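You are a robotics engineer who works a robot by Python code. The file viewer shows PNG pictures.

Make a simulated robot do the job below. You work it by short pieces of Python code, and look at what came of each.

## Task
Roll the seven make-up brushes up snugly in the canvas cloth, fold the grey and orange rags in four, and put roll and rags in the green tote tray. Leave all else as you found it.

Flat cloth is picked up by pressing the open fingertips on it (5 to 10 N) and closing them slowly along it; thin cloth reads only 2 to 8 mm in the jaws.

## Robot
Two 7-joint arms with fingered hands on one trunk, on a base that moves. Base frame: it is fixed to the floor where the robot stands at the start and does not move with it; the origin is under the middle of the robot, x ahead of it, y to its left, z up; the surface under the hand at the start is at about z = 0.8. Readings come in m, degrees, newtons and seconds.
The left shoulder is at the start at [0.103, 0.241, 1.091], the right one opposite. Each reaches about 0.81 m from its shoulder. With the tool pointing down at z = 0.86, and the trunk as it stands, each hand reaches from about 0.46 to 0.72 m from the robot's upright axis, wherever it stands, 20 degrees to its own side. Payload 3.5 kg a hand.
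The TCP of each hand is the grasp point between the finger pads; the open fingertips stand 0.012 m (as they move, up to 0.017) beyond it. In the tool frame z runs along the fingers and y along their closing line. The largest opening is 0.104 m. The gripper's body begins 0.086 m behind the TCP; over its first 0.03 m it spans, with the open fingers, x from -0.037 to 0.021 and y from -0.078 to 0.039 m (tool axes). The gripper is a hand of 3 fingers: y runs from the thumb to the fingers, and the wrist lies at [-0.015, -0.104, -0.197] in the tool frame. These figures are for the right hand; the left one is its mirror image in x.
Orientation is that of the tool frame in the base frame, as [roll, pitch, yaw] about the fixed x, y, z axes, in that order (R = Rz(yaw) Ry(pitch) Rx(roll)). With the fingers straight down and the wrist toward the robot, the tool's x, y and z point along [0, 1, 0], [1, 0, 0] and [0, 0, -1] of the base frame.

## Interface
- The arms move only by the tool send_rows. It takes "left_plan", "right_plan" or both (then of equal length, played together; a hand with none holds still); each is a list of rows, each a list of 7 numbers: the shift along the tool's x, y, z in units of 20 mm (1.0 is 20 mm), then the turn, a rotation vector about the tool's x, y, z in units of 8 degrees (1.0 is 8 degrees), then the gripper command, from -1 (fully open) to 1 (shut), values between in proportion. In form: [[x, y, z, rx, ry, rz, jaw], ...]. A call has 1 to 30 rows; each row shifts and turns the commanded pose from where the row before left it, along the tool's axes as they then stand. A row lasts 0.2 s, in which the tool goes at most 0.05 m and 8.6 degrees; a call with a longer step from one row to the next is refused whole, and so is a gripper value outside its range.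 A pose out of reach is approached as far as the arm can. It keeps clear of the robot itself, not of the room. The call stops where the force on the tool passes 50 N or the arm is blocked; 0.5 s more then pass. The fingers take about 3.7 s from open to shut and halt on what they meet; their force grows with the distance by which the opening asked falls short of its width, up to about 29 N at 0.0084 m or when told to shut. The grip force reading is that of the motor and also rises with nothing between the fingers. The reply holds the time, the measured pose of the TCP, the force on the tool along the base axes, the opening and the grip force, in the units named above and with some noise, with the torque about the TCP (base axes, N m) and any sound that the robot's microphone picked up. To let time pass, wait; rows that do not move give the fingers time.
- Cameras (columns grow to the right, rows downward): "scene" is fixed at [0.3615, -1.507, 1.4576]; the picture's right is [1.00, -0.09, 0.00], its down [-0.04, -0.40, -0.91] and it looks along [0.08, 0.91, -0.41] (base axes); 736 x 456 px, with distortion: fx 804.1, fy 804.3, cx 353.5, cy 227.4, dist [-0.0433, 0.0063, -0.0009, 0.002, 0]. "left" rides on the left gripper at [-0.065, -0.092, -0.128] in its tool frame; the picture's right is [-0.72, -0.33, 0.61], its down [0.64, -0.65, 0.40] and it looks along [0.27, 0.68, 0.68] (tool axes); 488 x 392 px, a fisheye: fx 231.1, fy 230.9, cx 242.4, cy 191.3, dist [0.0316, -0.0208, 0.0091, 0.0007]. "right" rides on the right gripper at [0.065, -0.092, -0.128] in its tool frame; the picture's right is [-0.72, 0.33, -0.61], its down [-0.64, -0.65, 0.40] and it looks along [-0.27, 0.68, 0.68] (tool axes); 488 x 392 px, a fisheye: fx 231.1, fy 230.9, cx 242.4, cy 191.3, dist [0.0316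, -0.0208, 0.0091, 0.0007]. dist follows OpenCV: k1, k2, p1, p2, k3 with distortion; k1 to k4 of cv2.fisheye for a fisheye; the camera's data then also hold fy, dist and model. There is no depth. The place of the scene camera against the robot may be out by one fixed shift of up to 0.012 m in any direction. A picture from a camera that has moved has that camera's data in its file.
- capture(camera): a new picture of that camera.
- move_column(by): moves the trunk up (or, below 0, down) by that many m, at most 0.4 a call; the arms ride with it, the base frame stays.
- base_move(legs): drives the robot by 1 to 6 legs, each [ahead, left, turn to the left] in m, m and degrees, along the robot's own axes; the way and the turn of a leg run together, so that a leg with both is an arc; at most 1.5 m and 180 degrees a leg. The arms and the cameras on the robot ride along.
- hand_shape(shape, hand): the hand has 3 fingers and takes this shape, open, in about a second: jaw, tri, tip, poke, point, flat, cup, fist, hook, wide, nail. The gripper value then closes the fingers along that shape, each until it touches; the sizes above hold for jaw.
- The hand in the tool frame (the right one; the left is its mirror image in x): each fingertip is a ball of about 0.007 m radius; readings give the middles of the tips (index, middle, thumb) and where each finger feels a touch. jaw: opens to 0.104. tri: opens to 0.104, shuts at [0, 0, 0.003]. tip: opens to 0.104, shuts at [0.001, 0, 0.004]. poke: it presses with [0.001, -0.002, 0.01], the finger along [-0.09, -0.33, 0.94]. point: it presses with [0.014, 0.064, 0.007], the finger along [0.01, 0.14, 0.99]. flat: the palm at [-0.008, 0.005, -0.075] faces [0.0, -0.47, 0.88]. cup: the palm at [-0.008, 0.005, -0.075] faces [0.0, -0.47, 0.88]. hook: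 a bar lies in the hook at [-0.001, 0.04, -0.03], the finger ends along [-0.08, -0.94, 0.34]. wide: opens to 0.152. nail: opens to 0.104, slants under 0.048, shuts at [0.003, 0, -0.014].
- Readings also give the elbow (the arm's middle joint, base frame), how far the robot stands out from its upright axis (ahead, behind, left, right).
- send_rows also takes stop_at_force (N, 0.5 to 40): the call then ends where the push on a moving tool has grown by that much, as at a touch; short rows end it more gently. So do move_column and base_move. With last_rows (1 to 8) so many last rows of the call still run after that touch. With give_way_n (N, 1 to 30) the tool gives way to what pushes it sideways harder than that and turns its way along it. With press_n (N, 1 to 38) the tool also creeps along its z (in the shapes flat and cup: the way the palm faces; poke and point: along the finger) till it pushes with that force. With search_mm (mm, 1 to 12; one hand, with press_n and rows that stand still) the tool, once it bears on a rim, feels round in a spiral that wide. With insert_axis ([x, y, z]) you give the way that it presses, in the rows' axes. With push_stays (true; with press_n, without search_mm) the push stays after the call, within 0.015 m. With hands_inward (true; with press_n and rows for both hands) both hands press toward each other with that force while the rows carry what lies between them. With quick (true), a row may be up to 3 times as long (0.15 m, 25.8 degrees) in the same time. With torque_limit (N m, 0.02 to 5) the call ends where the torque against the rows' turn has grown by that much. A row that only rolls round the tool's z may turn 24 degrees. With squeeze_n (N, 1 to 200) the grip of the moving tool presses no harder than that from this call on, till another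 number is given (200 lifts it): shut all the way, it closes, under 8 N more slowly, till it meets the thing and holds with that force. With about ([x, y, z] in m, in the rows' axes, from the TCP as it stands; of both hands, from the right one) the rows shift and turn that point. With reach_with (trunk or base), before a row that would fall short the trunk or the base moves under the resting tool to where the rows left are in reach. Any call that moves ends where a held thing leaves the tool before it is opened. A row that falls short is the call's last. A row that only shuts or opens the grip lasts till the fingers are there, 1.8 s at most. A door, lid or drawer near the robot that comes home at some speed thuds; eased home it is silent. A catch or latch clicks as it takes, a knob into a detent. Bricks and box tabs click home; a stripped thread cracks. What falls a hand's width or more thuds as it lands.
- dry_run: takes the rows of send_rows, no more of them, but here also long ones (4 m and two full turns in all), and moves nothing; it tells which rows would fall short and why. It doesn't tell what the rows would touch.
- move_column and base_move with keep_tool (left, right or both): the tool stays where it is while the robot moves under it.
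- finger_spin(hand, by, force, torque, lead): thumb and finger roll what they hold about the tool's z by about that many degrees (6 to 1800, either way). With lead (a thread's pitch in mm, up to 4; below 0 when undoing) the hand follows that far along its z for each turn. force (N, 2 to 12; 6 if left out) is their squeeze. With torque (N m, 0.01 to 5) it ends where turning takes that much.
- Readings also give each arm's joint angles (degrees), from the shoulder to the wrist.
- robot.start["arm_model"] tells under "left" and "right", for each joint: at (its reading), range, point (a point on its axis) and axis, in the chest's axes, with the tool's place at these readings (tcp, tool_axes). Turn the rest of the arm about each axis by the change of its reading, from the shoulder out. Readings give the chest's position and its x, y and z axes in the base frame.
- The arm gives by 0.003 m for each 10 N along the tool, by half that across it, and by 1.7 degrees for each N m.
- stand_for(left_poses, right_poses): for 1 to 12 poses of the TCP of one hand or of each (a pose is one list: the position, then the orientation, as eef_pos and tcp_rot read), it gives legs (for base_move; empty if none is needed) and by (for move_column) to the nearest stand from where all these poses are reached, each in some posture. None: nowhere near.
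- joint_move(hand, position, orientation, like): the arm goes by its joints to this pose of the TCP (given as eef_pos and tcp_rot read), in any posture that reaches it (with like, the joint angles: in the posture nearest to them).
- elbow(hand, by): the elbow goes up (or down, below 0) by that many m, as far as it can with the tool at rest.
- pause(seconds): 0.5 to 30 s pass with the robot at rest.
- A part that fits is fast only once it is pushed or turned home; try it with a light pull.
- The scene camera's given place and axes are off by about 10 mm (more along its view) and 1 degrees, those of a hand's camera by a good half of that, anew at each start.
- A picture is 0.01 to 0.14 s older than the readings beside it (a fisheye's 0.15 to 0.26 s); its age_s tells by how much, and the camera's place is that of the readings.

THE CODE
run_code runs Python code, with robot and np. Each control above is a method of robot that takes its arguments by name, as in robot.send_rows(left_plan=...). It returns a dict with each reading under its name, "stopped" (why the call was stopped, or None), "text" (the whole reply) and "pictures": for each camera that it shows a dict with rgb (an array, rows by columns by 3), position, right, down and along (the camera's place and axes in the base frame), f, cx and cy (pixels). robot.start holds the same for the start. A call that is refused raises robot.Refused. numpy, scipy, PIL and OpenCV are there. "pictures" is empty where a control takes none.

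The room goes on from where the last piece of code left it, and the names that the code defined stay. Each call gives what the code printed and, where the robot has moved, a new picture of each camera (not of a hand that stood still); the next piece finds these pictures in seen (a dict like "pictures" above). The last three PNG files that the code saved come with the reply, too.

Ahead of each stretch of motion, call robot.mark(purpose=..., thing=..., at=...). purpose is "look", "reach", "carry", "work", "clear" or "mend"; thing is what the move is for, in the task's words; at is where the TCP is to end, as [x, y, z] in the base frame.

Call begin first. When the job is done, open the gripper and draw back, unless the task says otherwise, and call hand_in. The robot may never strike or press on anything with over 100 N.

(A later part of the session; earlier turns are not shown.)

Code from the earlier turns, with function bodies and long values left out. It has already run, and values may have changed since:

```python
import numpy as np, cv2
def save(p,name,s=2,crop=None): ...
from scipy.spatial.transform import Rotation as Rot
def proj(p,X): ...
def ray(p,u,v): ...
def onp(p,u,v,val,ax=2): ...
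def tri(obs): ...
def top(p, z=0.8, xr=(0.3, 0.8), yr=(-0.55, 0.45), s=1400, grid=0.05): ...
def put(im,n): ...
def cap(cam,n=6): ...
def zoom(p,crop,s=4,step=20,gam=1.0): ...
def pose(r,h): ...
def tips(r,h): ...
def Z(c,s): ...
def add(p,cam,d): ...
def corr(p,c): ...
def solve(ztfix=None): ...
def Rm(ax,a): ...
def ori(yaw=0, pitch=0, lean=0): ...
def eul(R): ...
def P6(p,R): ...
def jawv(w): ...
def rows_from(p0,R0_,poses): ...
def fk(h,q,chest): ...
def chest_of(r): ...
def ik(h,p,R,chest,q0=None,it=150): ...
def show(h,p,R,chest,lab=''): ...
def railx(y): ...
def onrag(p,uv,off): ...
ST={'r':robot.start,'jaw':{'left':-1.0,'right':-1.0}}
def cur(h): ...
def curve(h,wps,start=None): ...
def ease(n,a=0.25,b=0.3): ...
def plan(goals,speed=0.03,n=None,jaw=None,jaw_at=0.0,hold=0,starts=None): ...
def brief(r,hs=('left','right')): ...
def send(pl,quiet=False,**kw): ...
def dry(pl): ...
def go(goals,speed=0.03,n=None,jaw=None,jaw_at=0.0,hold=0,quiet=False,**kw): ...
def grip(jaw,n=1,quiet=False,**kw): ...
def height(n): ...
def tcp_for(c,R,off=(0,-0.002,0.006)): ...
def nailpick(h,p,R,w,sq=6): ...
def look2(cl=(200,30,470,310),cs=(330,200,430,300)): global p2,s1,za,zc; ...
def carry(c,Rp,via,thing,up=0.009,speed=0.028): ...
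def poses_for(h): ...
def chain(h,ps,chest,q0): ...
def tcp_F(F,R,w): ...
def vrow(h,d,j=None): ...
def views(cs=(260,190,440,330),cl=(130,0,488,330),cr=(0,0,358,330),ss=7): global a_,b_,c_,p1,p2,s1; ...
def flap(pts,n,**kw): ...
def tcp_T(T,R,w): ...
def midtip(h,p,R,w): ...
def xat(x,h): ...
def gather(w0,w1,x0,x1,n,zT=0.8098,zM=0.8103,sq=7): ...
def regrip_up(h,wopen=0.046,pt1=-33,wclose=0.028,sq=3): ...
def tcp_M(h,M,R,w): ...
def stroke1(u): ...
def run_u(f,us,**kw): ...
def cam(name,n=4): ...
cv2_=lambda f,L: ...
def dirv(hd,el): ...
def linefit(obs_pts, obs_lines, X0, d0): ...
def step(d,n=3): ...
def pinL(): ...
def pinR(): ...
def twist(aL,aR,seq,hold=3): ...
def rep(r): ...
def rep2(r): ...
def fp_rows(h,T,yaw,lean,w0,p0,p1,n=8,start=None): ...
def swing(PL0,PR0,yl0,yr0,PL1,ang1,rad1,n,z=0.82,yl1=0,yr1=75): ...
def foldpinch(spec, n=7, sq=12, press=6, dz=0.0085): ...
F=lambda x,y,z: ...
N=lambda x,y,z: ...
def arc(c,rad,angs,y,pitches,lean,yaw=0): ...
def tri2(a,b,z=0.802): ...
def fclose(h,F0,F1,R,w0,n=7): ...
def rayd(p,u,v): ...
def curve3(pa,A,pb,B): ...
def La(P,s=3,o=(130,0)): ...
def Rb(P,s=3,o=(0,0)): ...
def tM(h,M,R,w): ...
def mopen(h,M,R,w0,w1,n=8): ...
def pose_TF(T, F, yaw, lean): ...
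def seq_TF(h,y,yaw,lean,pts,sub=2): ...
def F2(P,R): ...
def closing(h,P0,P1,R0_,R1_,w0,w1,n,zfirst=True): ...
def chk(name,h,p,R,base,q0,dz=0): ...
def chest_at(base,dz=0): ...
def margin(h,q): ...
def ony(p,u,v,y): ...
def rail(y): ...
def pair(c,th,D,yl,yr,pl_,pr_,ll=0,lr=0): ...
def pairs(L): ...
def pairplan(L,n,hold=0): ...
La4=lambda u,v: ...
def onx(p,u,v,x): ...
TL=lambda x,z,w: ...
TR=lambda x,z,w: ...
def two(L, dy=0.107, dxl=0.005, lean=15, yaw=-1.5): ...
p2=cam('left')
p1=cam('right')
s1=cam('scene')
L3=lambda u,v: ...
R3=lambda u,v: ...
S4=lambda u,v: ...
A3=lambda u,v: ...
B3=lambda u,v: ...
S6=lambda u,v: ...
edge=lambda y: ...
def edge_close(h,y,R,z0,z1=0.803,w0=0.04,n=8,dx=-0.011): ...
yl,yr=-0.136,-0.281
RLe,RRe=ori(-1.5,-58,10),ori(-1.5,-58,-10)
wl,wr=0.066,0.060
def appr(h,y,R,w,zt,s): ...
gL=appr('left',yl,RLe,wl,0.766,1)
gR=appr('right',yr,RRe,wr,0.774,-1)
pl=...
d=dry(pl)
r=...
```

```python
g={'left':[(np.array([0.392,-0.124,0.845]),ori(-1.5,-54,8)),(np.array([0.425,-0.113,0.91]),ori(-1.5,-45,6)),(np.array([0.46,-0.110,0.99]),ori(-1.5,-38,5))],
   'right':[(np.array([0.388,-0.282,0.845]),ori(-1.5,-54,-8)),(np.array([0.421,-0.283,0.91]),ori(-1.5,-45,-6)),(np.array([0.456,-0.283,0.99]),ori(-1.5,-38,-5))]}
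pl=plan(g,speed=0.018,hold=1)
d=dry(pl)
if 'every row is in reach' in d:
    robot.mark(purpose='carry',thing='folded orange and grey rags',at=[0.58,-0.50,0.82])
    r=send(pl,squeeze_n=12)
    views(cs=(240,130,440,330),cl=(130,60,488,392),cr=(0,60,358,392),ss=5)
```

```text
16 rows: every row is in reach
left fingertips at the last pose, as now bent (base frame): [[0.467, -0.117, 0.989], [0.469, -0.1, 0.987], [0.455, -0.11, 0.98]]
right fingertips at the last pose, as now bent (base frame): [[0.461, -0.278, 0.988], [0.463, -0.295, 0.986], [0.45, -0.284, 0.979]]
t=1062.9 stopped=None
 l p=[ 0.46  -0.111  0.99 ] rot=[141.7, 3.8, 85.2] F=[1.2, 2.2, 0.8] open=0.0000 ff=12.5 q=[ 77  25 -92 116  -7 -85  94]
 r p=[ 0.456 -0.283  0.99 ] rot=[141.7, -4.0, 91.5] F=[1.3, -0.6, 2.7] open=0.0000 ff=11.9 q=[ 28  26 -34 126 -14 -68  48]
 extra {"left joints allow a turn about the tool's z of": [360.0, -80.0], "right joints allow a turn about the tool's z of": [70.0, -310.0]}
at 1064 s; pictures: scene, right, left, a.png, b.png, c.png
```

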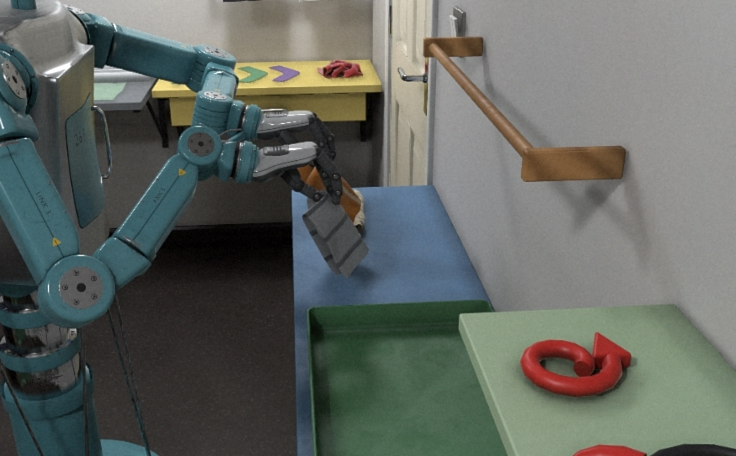

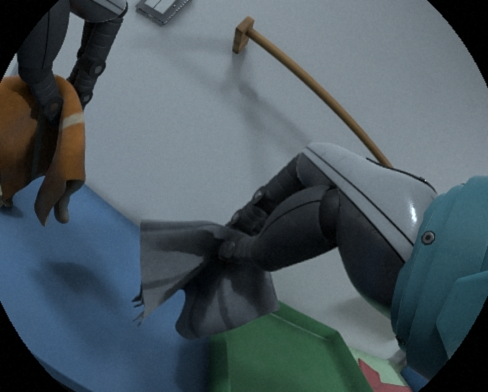

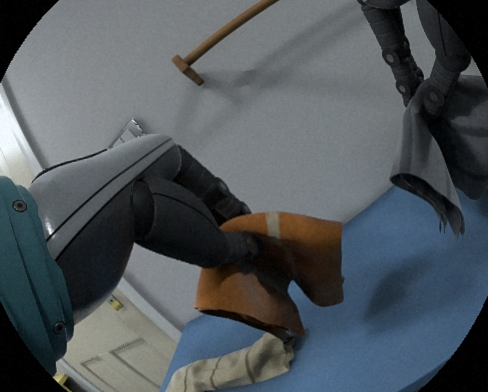

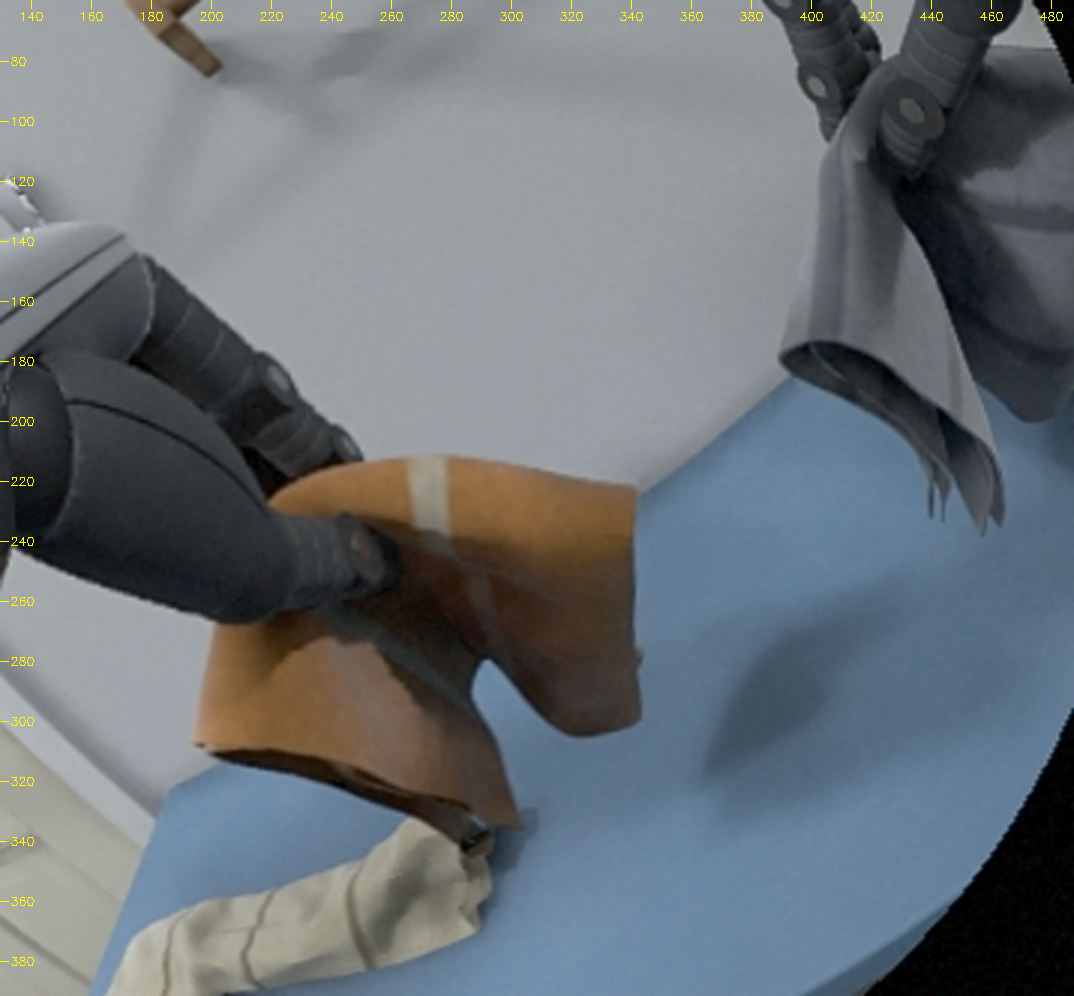

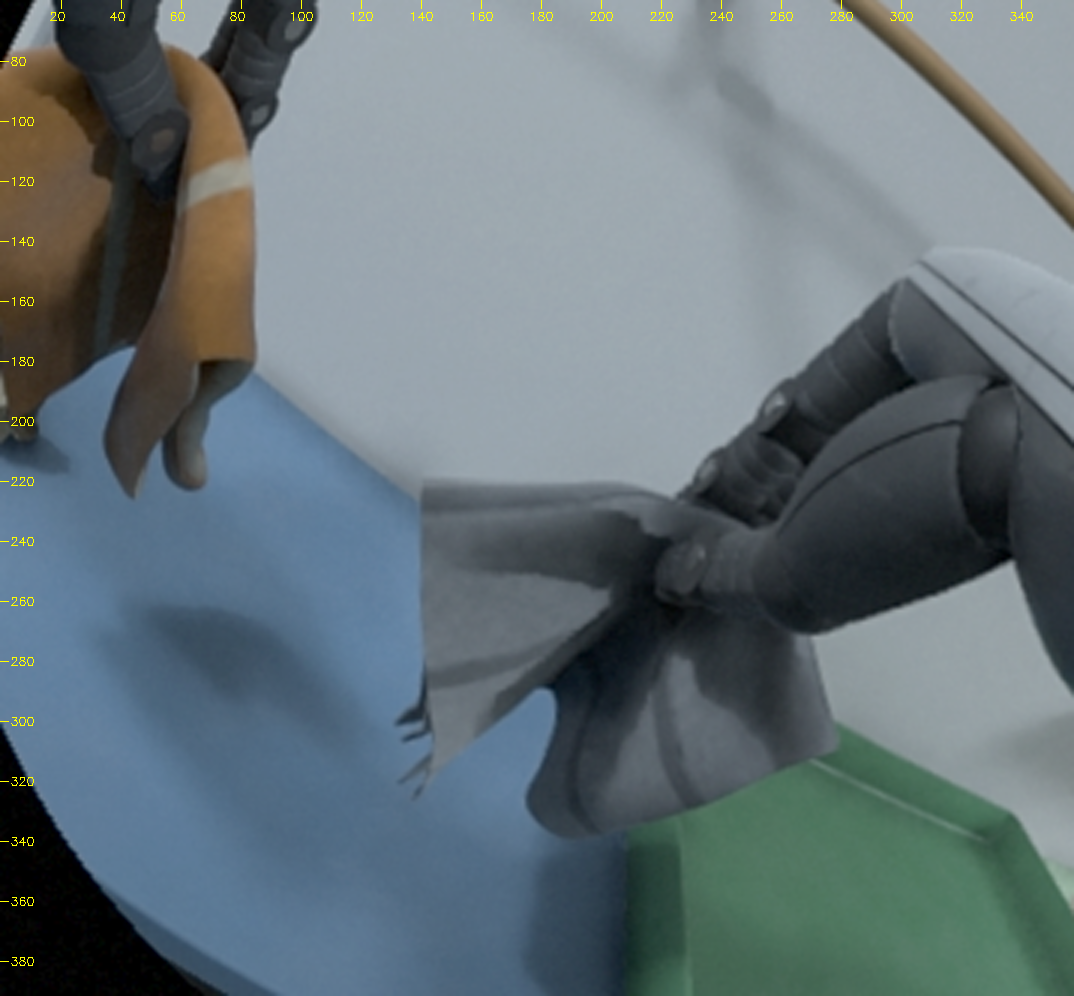

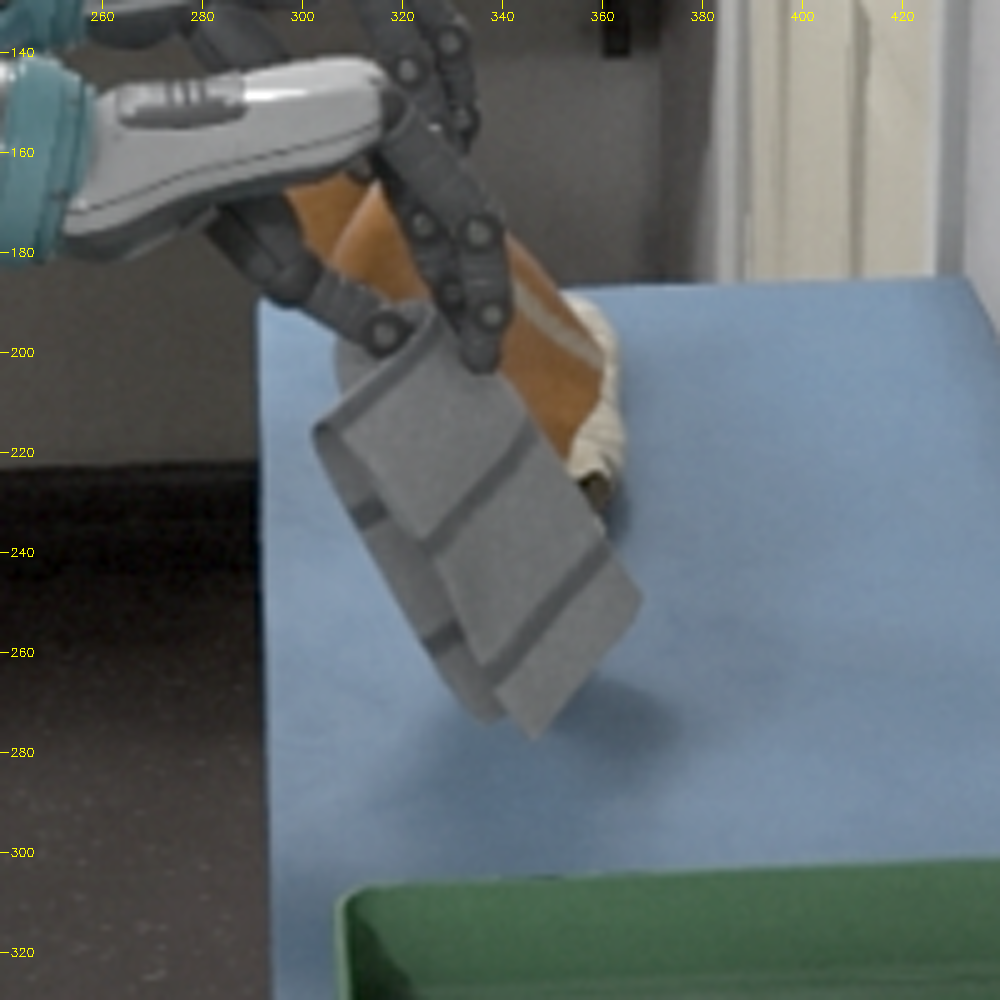

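```python
for n_,obs in [('o crease R',[(p2,341,222),(p1,84,181)]),('o far R low',[(p2,342,299),(p1,44,225)]),('o far R top',[(p2,343,278),(p1,63,222)]),('o ridge end',[(p2,291,279),(p1,43,175)]),
               ('g crease L',[(p2,390,178),(p1,141,221)]),('g far L',[(p2,458,237),(p1,138,325)]),('g crease R',[(p1,278,308),(s1,302,215)]),('g far R',[(p1,185,337),(s1,339,274)]),('g ridge end',[(p1,182,289),(s1,367,249)])]:
    print(n_,tri(obs))
print(cur('left')[0],cur('right')[0])
# tray outline
print('rim', [np.round(onp(s1,u,v,0.844),3) for u,v in [(307.5,309),(486,300),(313,450),(493,311)]])
print('floor', [np.round(onp(s1,u,v,0.803),3) for u,v in [(322,331),(458,326)]])
print('rim R cam',[np.round(onp(p1,u,v,0.844),3) for u,v in [(278,300),(337,330),(208,335),(208,385)]])
put(zoom(p1,(190,270,420,392),5,gam=0.7),'a.png')
```

```text
o crease R (array([ 0.433, -0.17 ,  0.966]), [array([1.2, 1.7]), array([ 1.2, -1.5])])
o far R low (array([ 0.471, -0.136,  0.877]), [array([0.7, 1.3]), array([ 0.9, -1. ])])
o far R top (array([ 0.49 , -0.147,  0.882]), [array([1. , 1.7]), array([ 1.2, -1.5])])
o ridge end (array([ 0.479, -0.11 ,  0.921]), [array([3. , 3.8]), array([ 2.5, -3.9])])
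g crease L (array([ 0.446, -0.218,  0.962]), [array([0.9, 1.2]), array([ 0.9, -1.2])])
g far L (array([ 0.468, -0.271,  0.84 ]), [array([1. , 1.3]), array([ 0.8, -1.4])])
g crease R (array([ 0.408, -0.324,  0.977]), [array([-0.4,  2.3]), array([ 0.6, -0.9])])
g far R (array([ 0.463, -0.316,  0.863]), [array([ 0.3, -1.9]), array([-0.9,  0.8])])
g ridge end (array([ 0.51 , -0.292,  0.89 ]), [array([ 1.3, -5.8]), array([-2.4,  3.3])])
[ 0.46  -0.111  0.99 ] [ 0.456 -0.283  0.99 ]
rim [array([ 0.408, -0.392,  0.844]), array([ 0.693, -0.395,  0.844]), array([ 0.396, -0.734,  0.844]), array([ 0.694, -0.432,  0.844])]
floor [array([ 0.43 , -0.392,  0.803]), array([ 0.648, -0.402,  0.803])]
rim R cam [array([ 0.688, -0.549,  0.844]), array([ 0.682, -0.784,  0.844]), array([ 0.498, -0.358,  0.844]), array([ 0.423, -0.357,  0.844])]
at 1064 s; pictures: a.png
```

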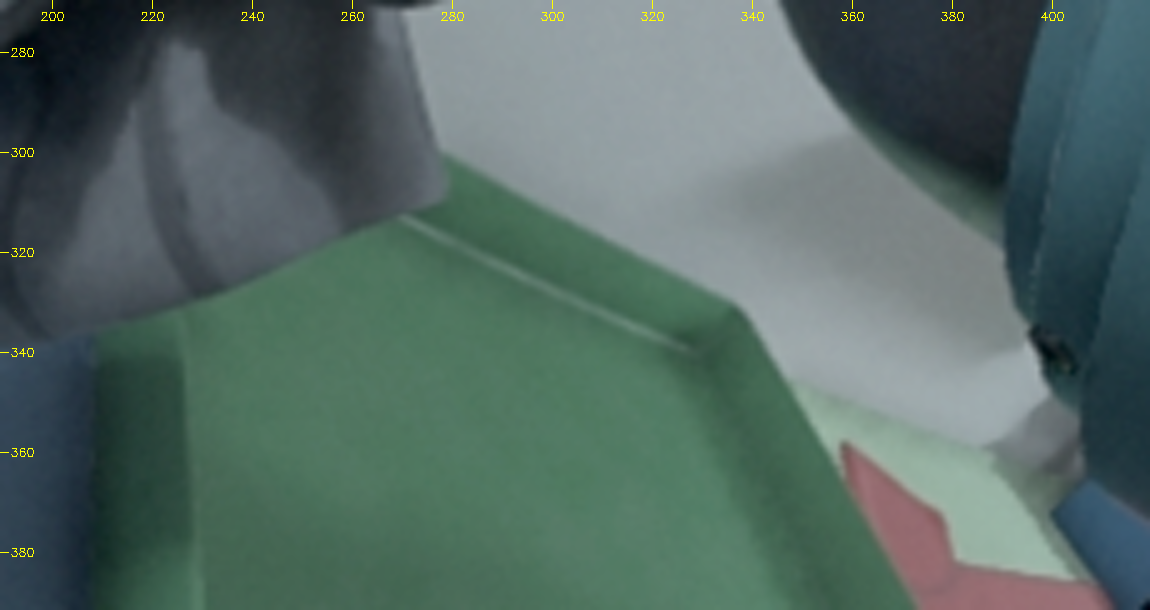

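```python
g={'left':[(np.array([0.455,-0.108,1.025]),ori(-1.5,-4,2))],'right':[(np.array([0.451,-0.286,1.025]),ori(-1.5,-4,-2))]}
pl=plan(g,speed=0.016)
d=dry(pl)
if 'every row is in reach' in d:
    r=send(pl,squeeze_n=12)
    if not r['stopped']:
        r=robot.base_move(legs=[[0.075,-0.39,0]]);ST['r']={**ST['r'],**r};print(r['text'][:1500])
    views(cs=(240,130,500,456),cl=(130,60,488,392),cr=(0,60,358,392),ss=3)
```

```text
13 rows: every row is in reach
left fingertips at the last pose, as now bent (base frame): [[0.461, -0.114, 1.02], [0.461, -0.098, 1.02], [0.446, -0.107, 1.02]]
right fingertips at the last pose, as now bent (base frame): [[0.454, -0.281, 1.021], [0.454, -0.298, 1.02], [0.44, -0.286, 1.02]]
t=1066.5 stopped=None
 l p=[ 0.455 -0.108  1.025] rot=[175.9, 2.2, 88.3] F=[-0.2, 0.3, 0.1] open=0.0000 ff=12.1 q=[ 88  20 -76 101  44 -90  74]
 r p=[ 0.45  -0.286  1.025] rot=[176.0, -2.0, 88.7] F=[0.9, -0.6, 0.3] open=0.0000 ff=12.8 q=[  54   16  -28  113   18 -109   36]
 extra {"left joints allow a turn about the tool's z of": [140.0, -110.0], "right joints allow a turn about the tool's z of": [130.0, -170.0]}
time: 1069.3
left_eef_pos: [0.5315, -0.493, 1.0249]
left_tcp_rot: [175.9, 2.1, 88.5]
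left_force: [0.1, 0.5, 0.2]
left_torque: [-0.07, 0.02, -0.04]
left_opening: 0.0
left_finger_force: 12.1
left_shape: jaw
left_fingertips: [[-0.0049, 0.0037, 0.0054], [0.0116, 0.0032, 0.0046], [0.0009, -0.0109, 0.0036]]
left_joint angles: [88.3, 19.5, -75.8, 101.1, 43.7, -90.1, 74.4]
left_elbow: [0.337, -0.204, 1.157]
right_eef_pos: [0.5264, -0.6707, 1.0244]
right_tcp_rot: [175.9, -2.0, 88.8]
right_force: [0.9, 0.0, 0.5]
right_torque: [-0.06, 0.18, 0.03]
right_opening: 0.0
right_finger_force: 12.2
right_shape: jaw
right_fingertips: [[0.0052, 0.0036, 0.0041], [-0.0111, 0.003, 0.0051], [-0.0016, -0.0111, 0.0046]]
right_joint angles: [53.6, 16.4, -27.7, 113.1, 18.3, -108.5, 35.8]
right_elbow: [0.275, -0.832, 1.012]
trunk travel left (down, up): [-0.294, 0.46]
robot x, y, heading: [-0.0207, -0.5209, 0.1]
stands out: [0.59, 0.24, 0.38, 0.38]
chest position: [0.0266, -0.52, 1.2002]
chest axes: [[0.9912, 0.0011, -0.1321], [-0.0011, 1.0, 0.0003], [0.1321, -0.0002, 0.9912]]
at 1070 s; pictures: scene, right, left, a.png, b.png, c.png
```

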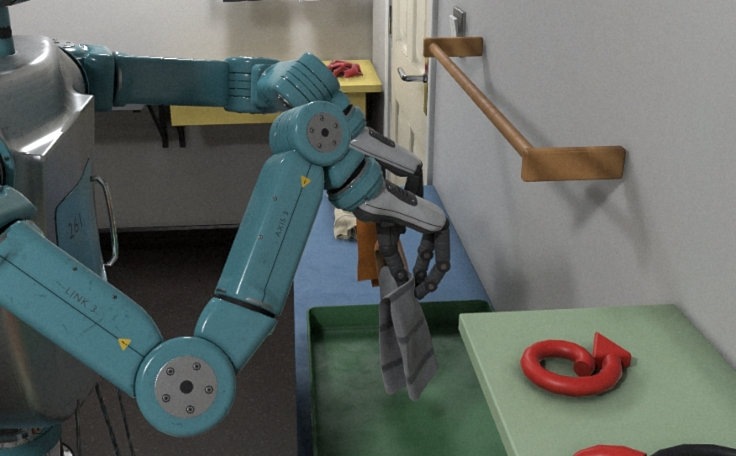

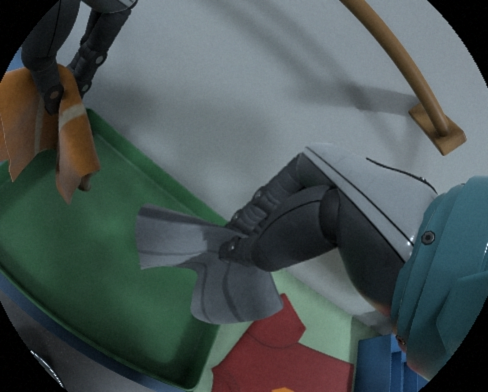

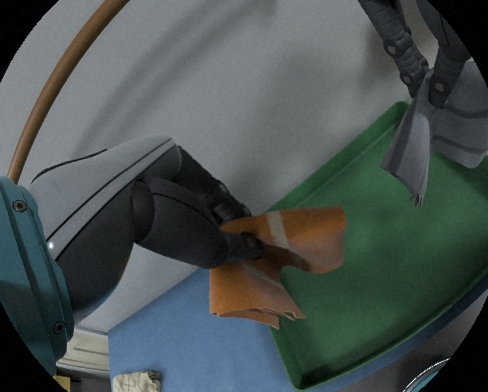

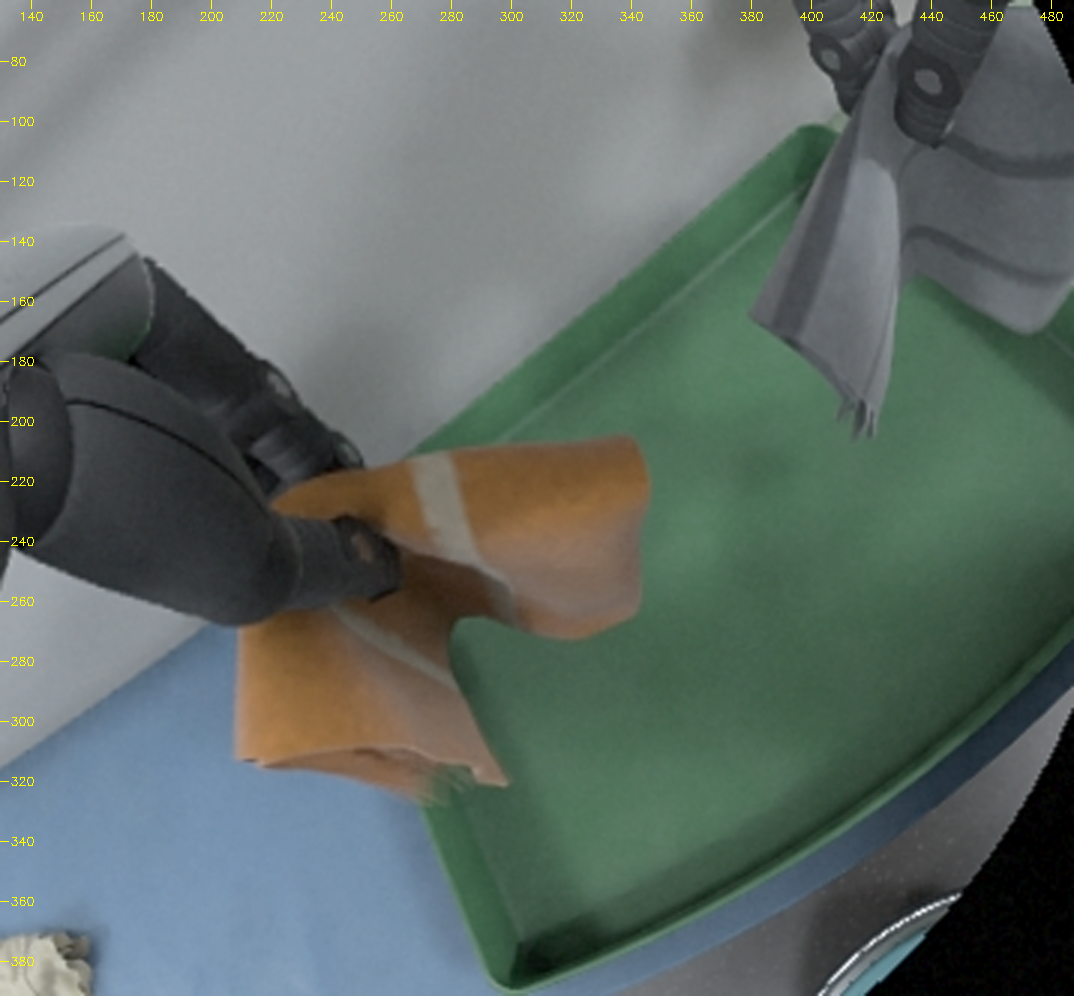

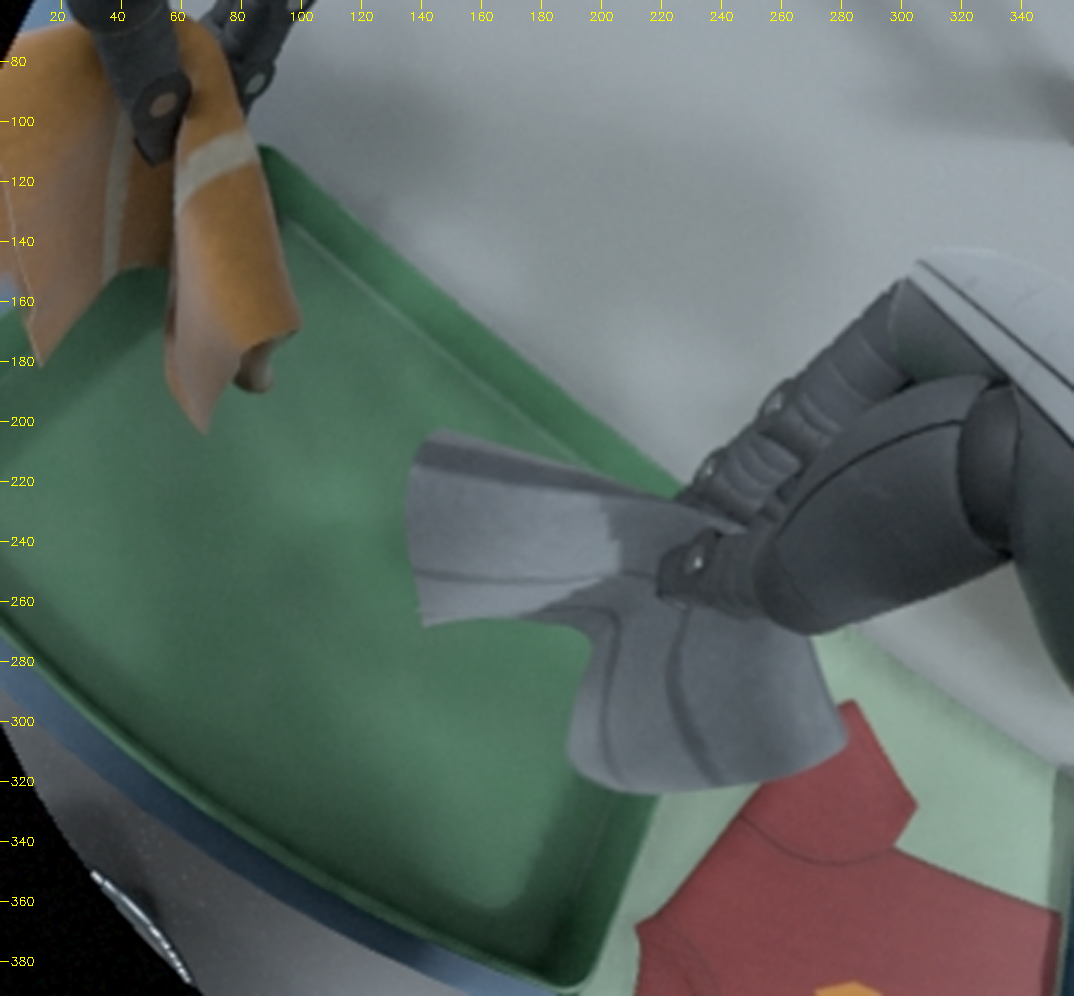

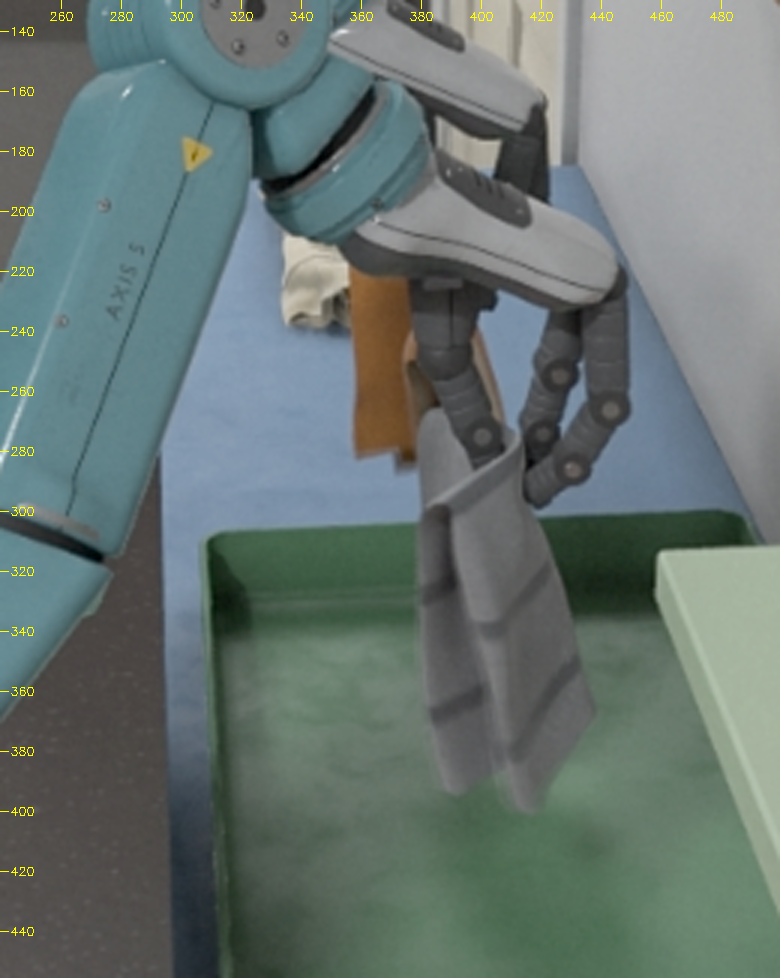

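```python
for n_,obs in [('o crease R',[(p2,343,210),(p1,98,169)]),('o far R low',[(p2,342,264),(p1,68,204)]),('o far L',[(p2,299,321),(p1,13,181)]),('o ridge end',[(p2,283,266),(p1,50,148)]),
               ('g crease L',[(p2,380,165),(p1,142,206)]),('g far L',[(p2,418,203),(p1,141,268)]),('g crease R',[(p1,281,307),(s1,384,299)]),('g far R',[(p1,196,319),(s1,416,400)]),('g far R',[(p1,196,319),(p2,473,170)]),('g ridge end',[(p1,193,270),(s1,438,367)]),('g ridge end',[(p1,193,270),(p2,433,152)])]:
    print(n_,tri(obs))
print('rim',[np.round(onp(p,u,v,0.844),3) for p,u,v in [(p2,400,101),(p2,298,390),(p2,400,338),(p2,488,268),(p2,272,208),(p2,270,330),(p1,88,108),(p1,192,391),(p1,220,325),(p1,100,352),(p1,0,268),(p1,228,221)]])
print('floor',[np.round(onp(p,u,v,0.803),3) for p,u,v in [(p2,396,122),(p2,303,203),(p2,304,375),(p1,94,130),(p1,192,212),(p1,184,380)]])
```

```text
o crease R (array([ 0.507, -0.558,  1.015]), [array([-0.9, -1.5]), array([-1.1,  1.1])])
o far R low (array([ 0.511, -0.529,  0.914]), [array([0.4, 0.5]), array([ 0.4, -0.6])])
o far L (array([ 0.489, -0.455,  0.901]), [array([ 0.1, -0.2]), array([-0.2, -0.1])])
o ridge end (array([ 0.527, -0.487,  0.957]), [array([1.4, 1.9]), array([ 1.4, -1.8])])
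g crease L (array([ 0.513, -0.599,  1.009]), [array([2.4, 2.6]), array([ 1.9, -2.8])])
g far L (array([ 0.511, -0.635,  0.9  ]), [array([1.6, 1.8]), array([ 1.2, -2. ])])
g crease R (array([ 0.483, -0.719,  1.035]), [array([-1.9,  4.4]), array([ 2.9, -1.5])])
g far R (array([ 0.505, -0.724,  0.895]), [array([  5.5, -10.4]), array([-12.2,   3.4])])
g far R (array([ 0.5  , -0.738,  0.86 ]), [array([ 0.6, -1.1]), array([0.9, 0.9])])
g ridge end (array([ 0.545, -0.688,  0.914]), [array([ 3.2, -6.1]), array([-6.2,  3. ])])
g ridge end (array([ 0.533, -0.685,  0.921]), [array([ 0.5, -0.8]), array([0.7, 0.8])])
rim [array([ 0.685, -0.786,  0.844]), array([ 0.415, -0.391,  0.844]), array([ 0.413, -0.534,  0.844]), array([ 0.406, -0.664,  0.844]), array([ 0.693, -0.479,  0.844]), array([ 0.512, -0.388,  0.844]), array([ 0.694, -0.397,  0.844]), array([ 0.401, -0.777,  0.844]), array([ 0.51 , -0.785,  0.844]), array([ 0.4  , -0.646,  0.844]), array([ 0.41 , -0.492,  0.844]), array([ 0.691, -0.734,  0.844])]
floor [array([ 0.688, -0.766,  0.803]), array([ 0.69 , -0.526,  0.803]), array([ 0.432, -0.389,  0.803]), array([ 0.697, -0.422,  0.803]), array([ 0.689, -0.674,  0.803]), array([ 0.411, -0.781,  0.803])]
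at 1070 s; pictures: none, as the robot has not moved
```

```python
def rr(L): return {'left':[(np.array([x+0.004,-0.495,z]),ori(-1.3,p,2)) for x,z,p in L],'right':[(np.array([x-0.002,-0.675,z]),ori(-1.3,p,-2)) for x,z,p in L]}
g=rr([(0.595,0.985,-7),(0.632,0.942,-8),(0.606,0.918,-9),(0.56,0.897,-12)])
pl=plan(g,speed=0.016)
d=dry(pl)
if 'every row is in reach' in d:
    r=send(pl,squeeze_n=12)
    views(cs=(280,230,500,456),cl=(130,60,488,392),cr=(0,60,358,392),ss=4)
```

```text
18 rows: every row is in reach
left fingertips at the last pose, as now bent (base frame): [[0.569, -0.5, 0.893], [0.568, -0.484, 0.892], [0.554, -0.494, 0.891]]
right fingertips at the last pose, as now bent (base frame): [[0.562, -0.67, 0.894], [0.562, -0.686, 0.893], [0.548, -0.675, 0.891]]
t=1075.0 stopped=None
 l p=[ 0.564 -0.496  0.897] rot=[168.1, 2.1, 88.4] F=[-0.1, 1.2, 0.6] open=0.0000 ff=12.0 q=[ 75  18 -85  93  21 -74  81]
 r p=[ 0.558 -0.676  0.897] rot=[167.9, -2.0, 89.1] F=[1.8, 0.7, 0.5] open=0.0000 ff=12.1 q=[ 36  19 -31 106   5 -78  37]
 extra {"left joints allow a turn about the tool's z of": [60.0, -100.0], "right joints allow a turn about the tool's z of": [110.0, -170.0]}
at 1076 s; pictures: scene, right, left, a.png, b.png, c.png
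```

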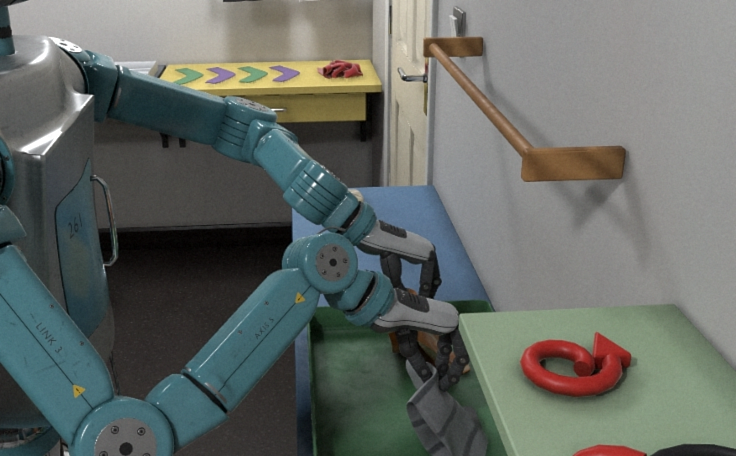

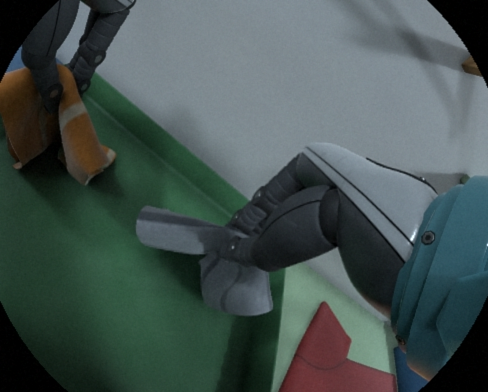

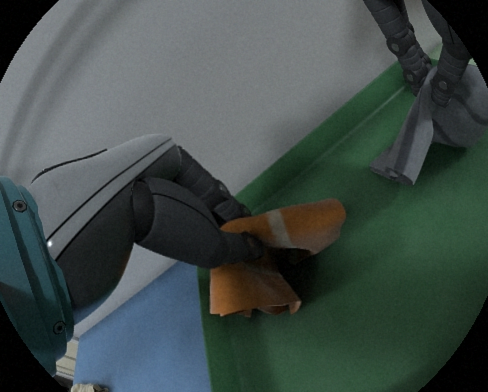

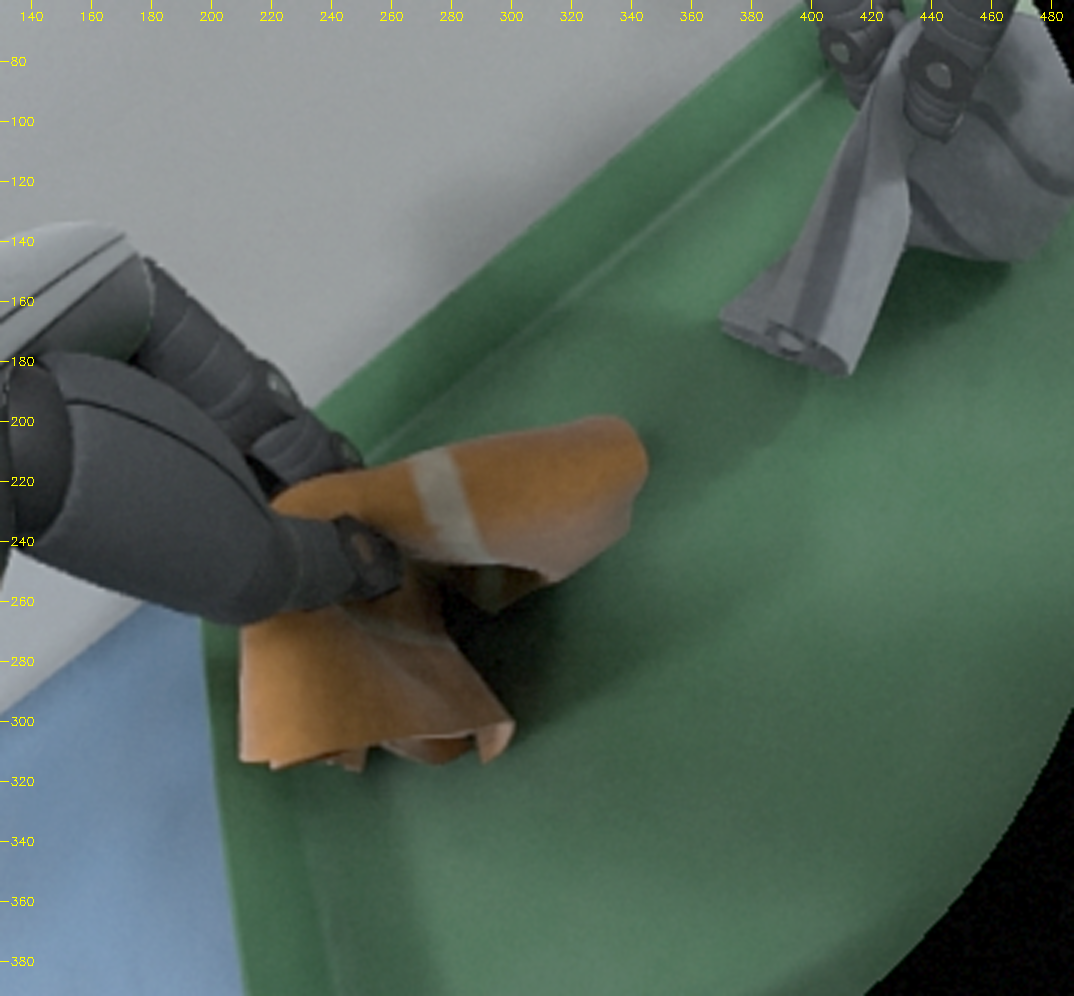

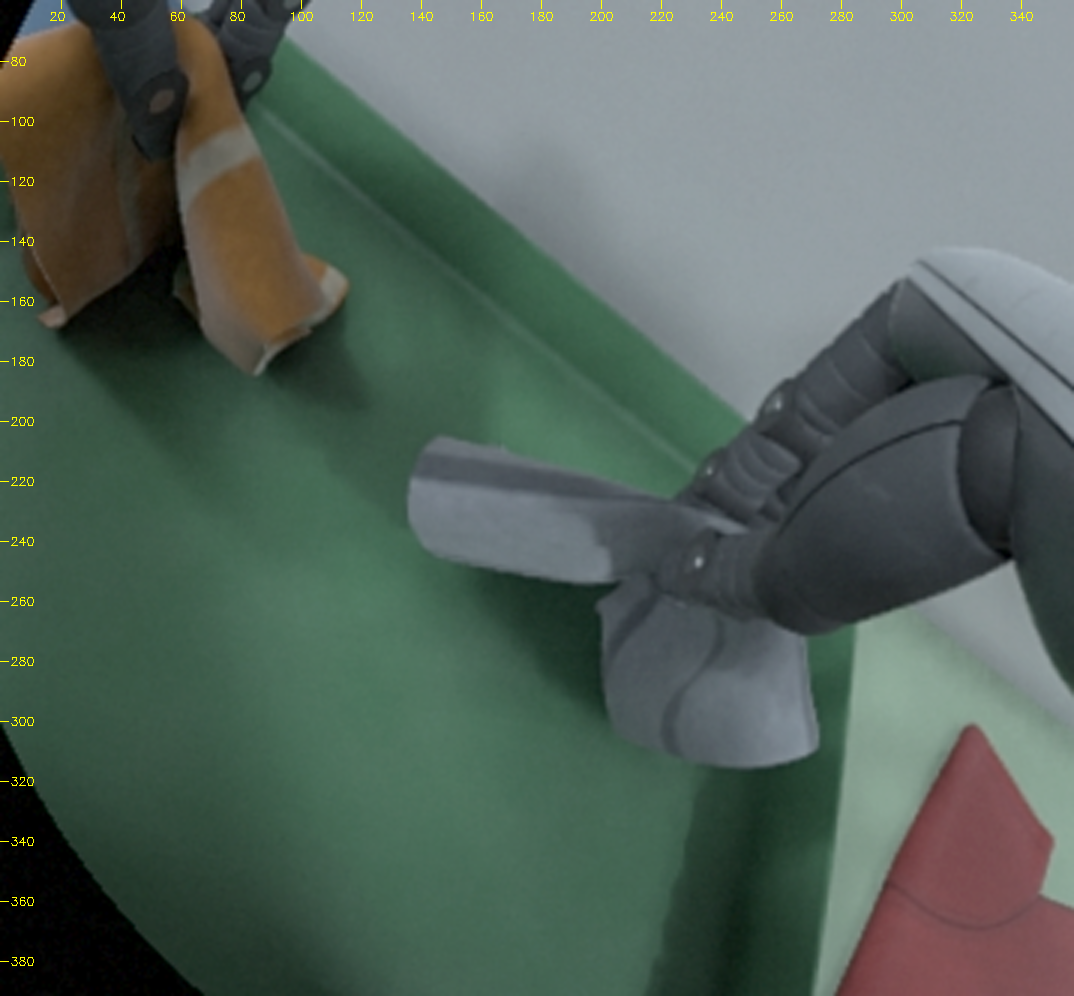

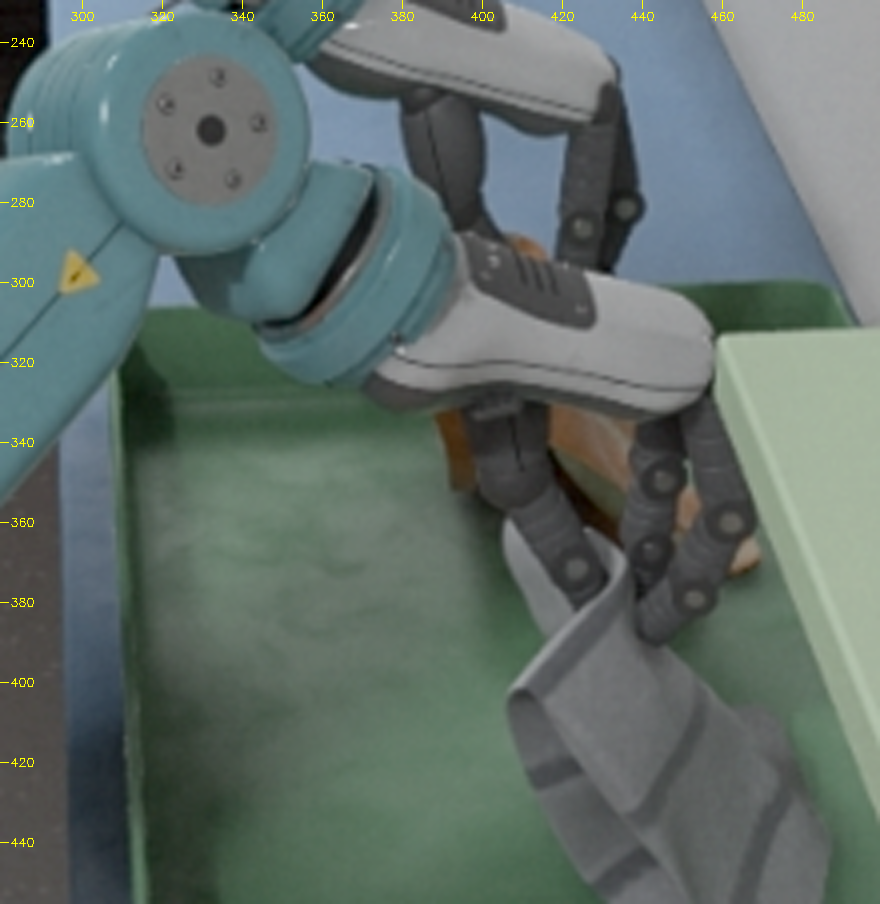

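```python
g=rr([(0.53,0.893,-14),(0.495,0.876,-16)])
pl=plan(g,speed=0.014)
d=dry(pl)
if 'every row is in reach' in d:
    r=send(pl,squeeze_n=12)
    views(cs=(280,230,500,456),cl=(130,60,488,392),cr=(0,60,358,392),ss=4)
```

```text
7 rows: every row is in reach
left fingertips at the last pose, as now bent (base frame): [[0.504, -0.499, 0.872], [0.503, -0.483, 0.871], [0.489, -0.493, 0.869]]
right fingertips at the last pose, as now bent (base frame): [[0.497, -0.669, 0.873], [0.497, -0.685, 0.871], [0.482, -0.675, 0.869]]
t=1080.5 stopped=None
 l p=[ 0.499 -0.494  0.876] rot=[164.2, 2.0, 87.8] F=[0.3, 1.2, 1.2] open=0.0000 ff=12.2 q=[ 69  22 -90 108   9 -83  89]
 r p=[ 0.493 -0.674  0.876] rot=[164.3, -1.9, 89.2] F=[1.3, -0.2, 1.4] open=0.0000 ff=11.9 q=[ 24  24 -34 120  -3 -77  43]
 extra {"left joints allow a turn about the tool's z of": [80.0, -100.0], "right joints allow a turn about the tool's z of": [80.0, -240.0]}
at 1081 s; pictures: scene, right, left, a.png, b.png, c.png
```

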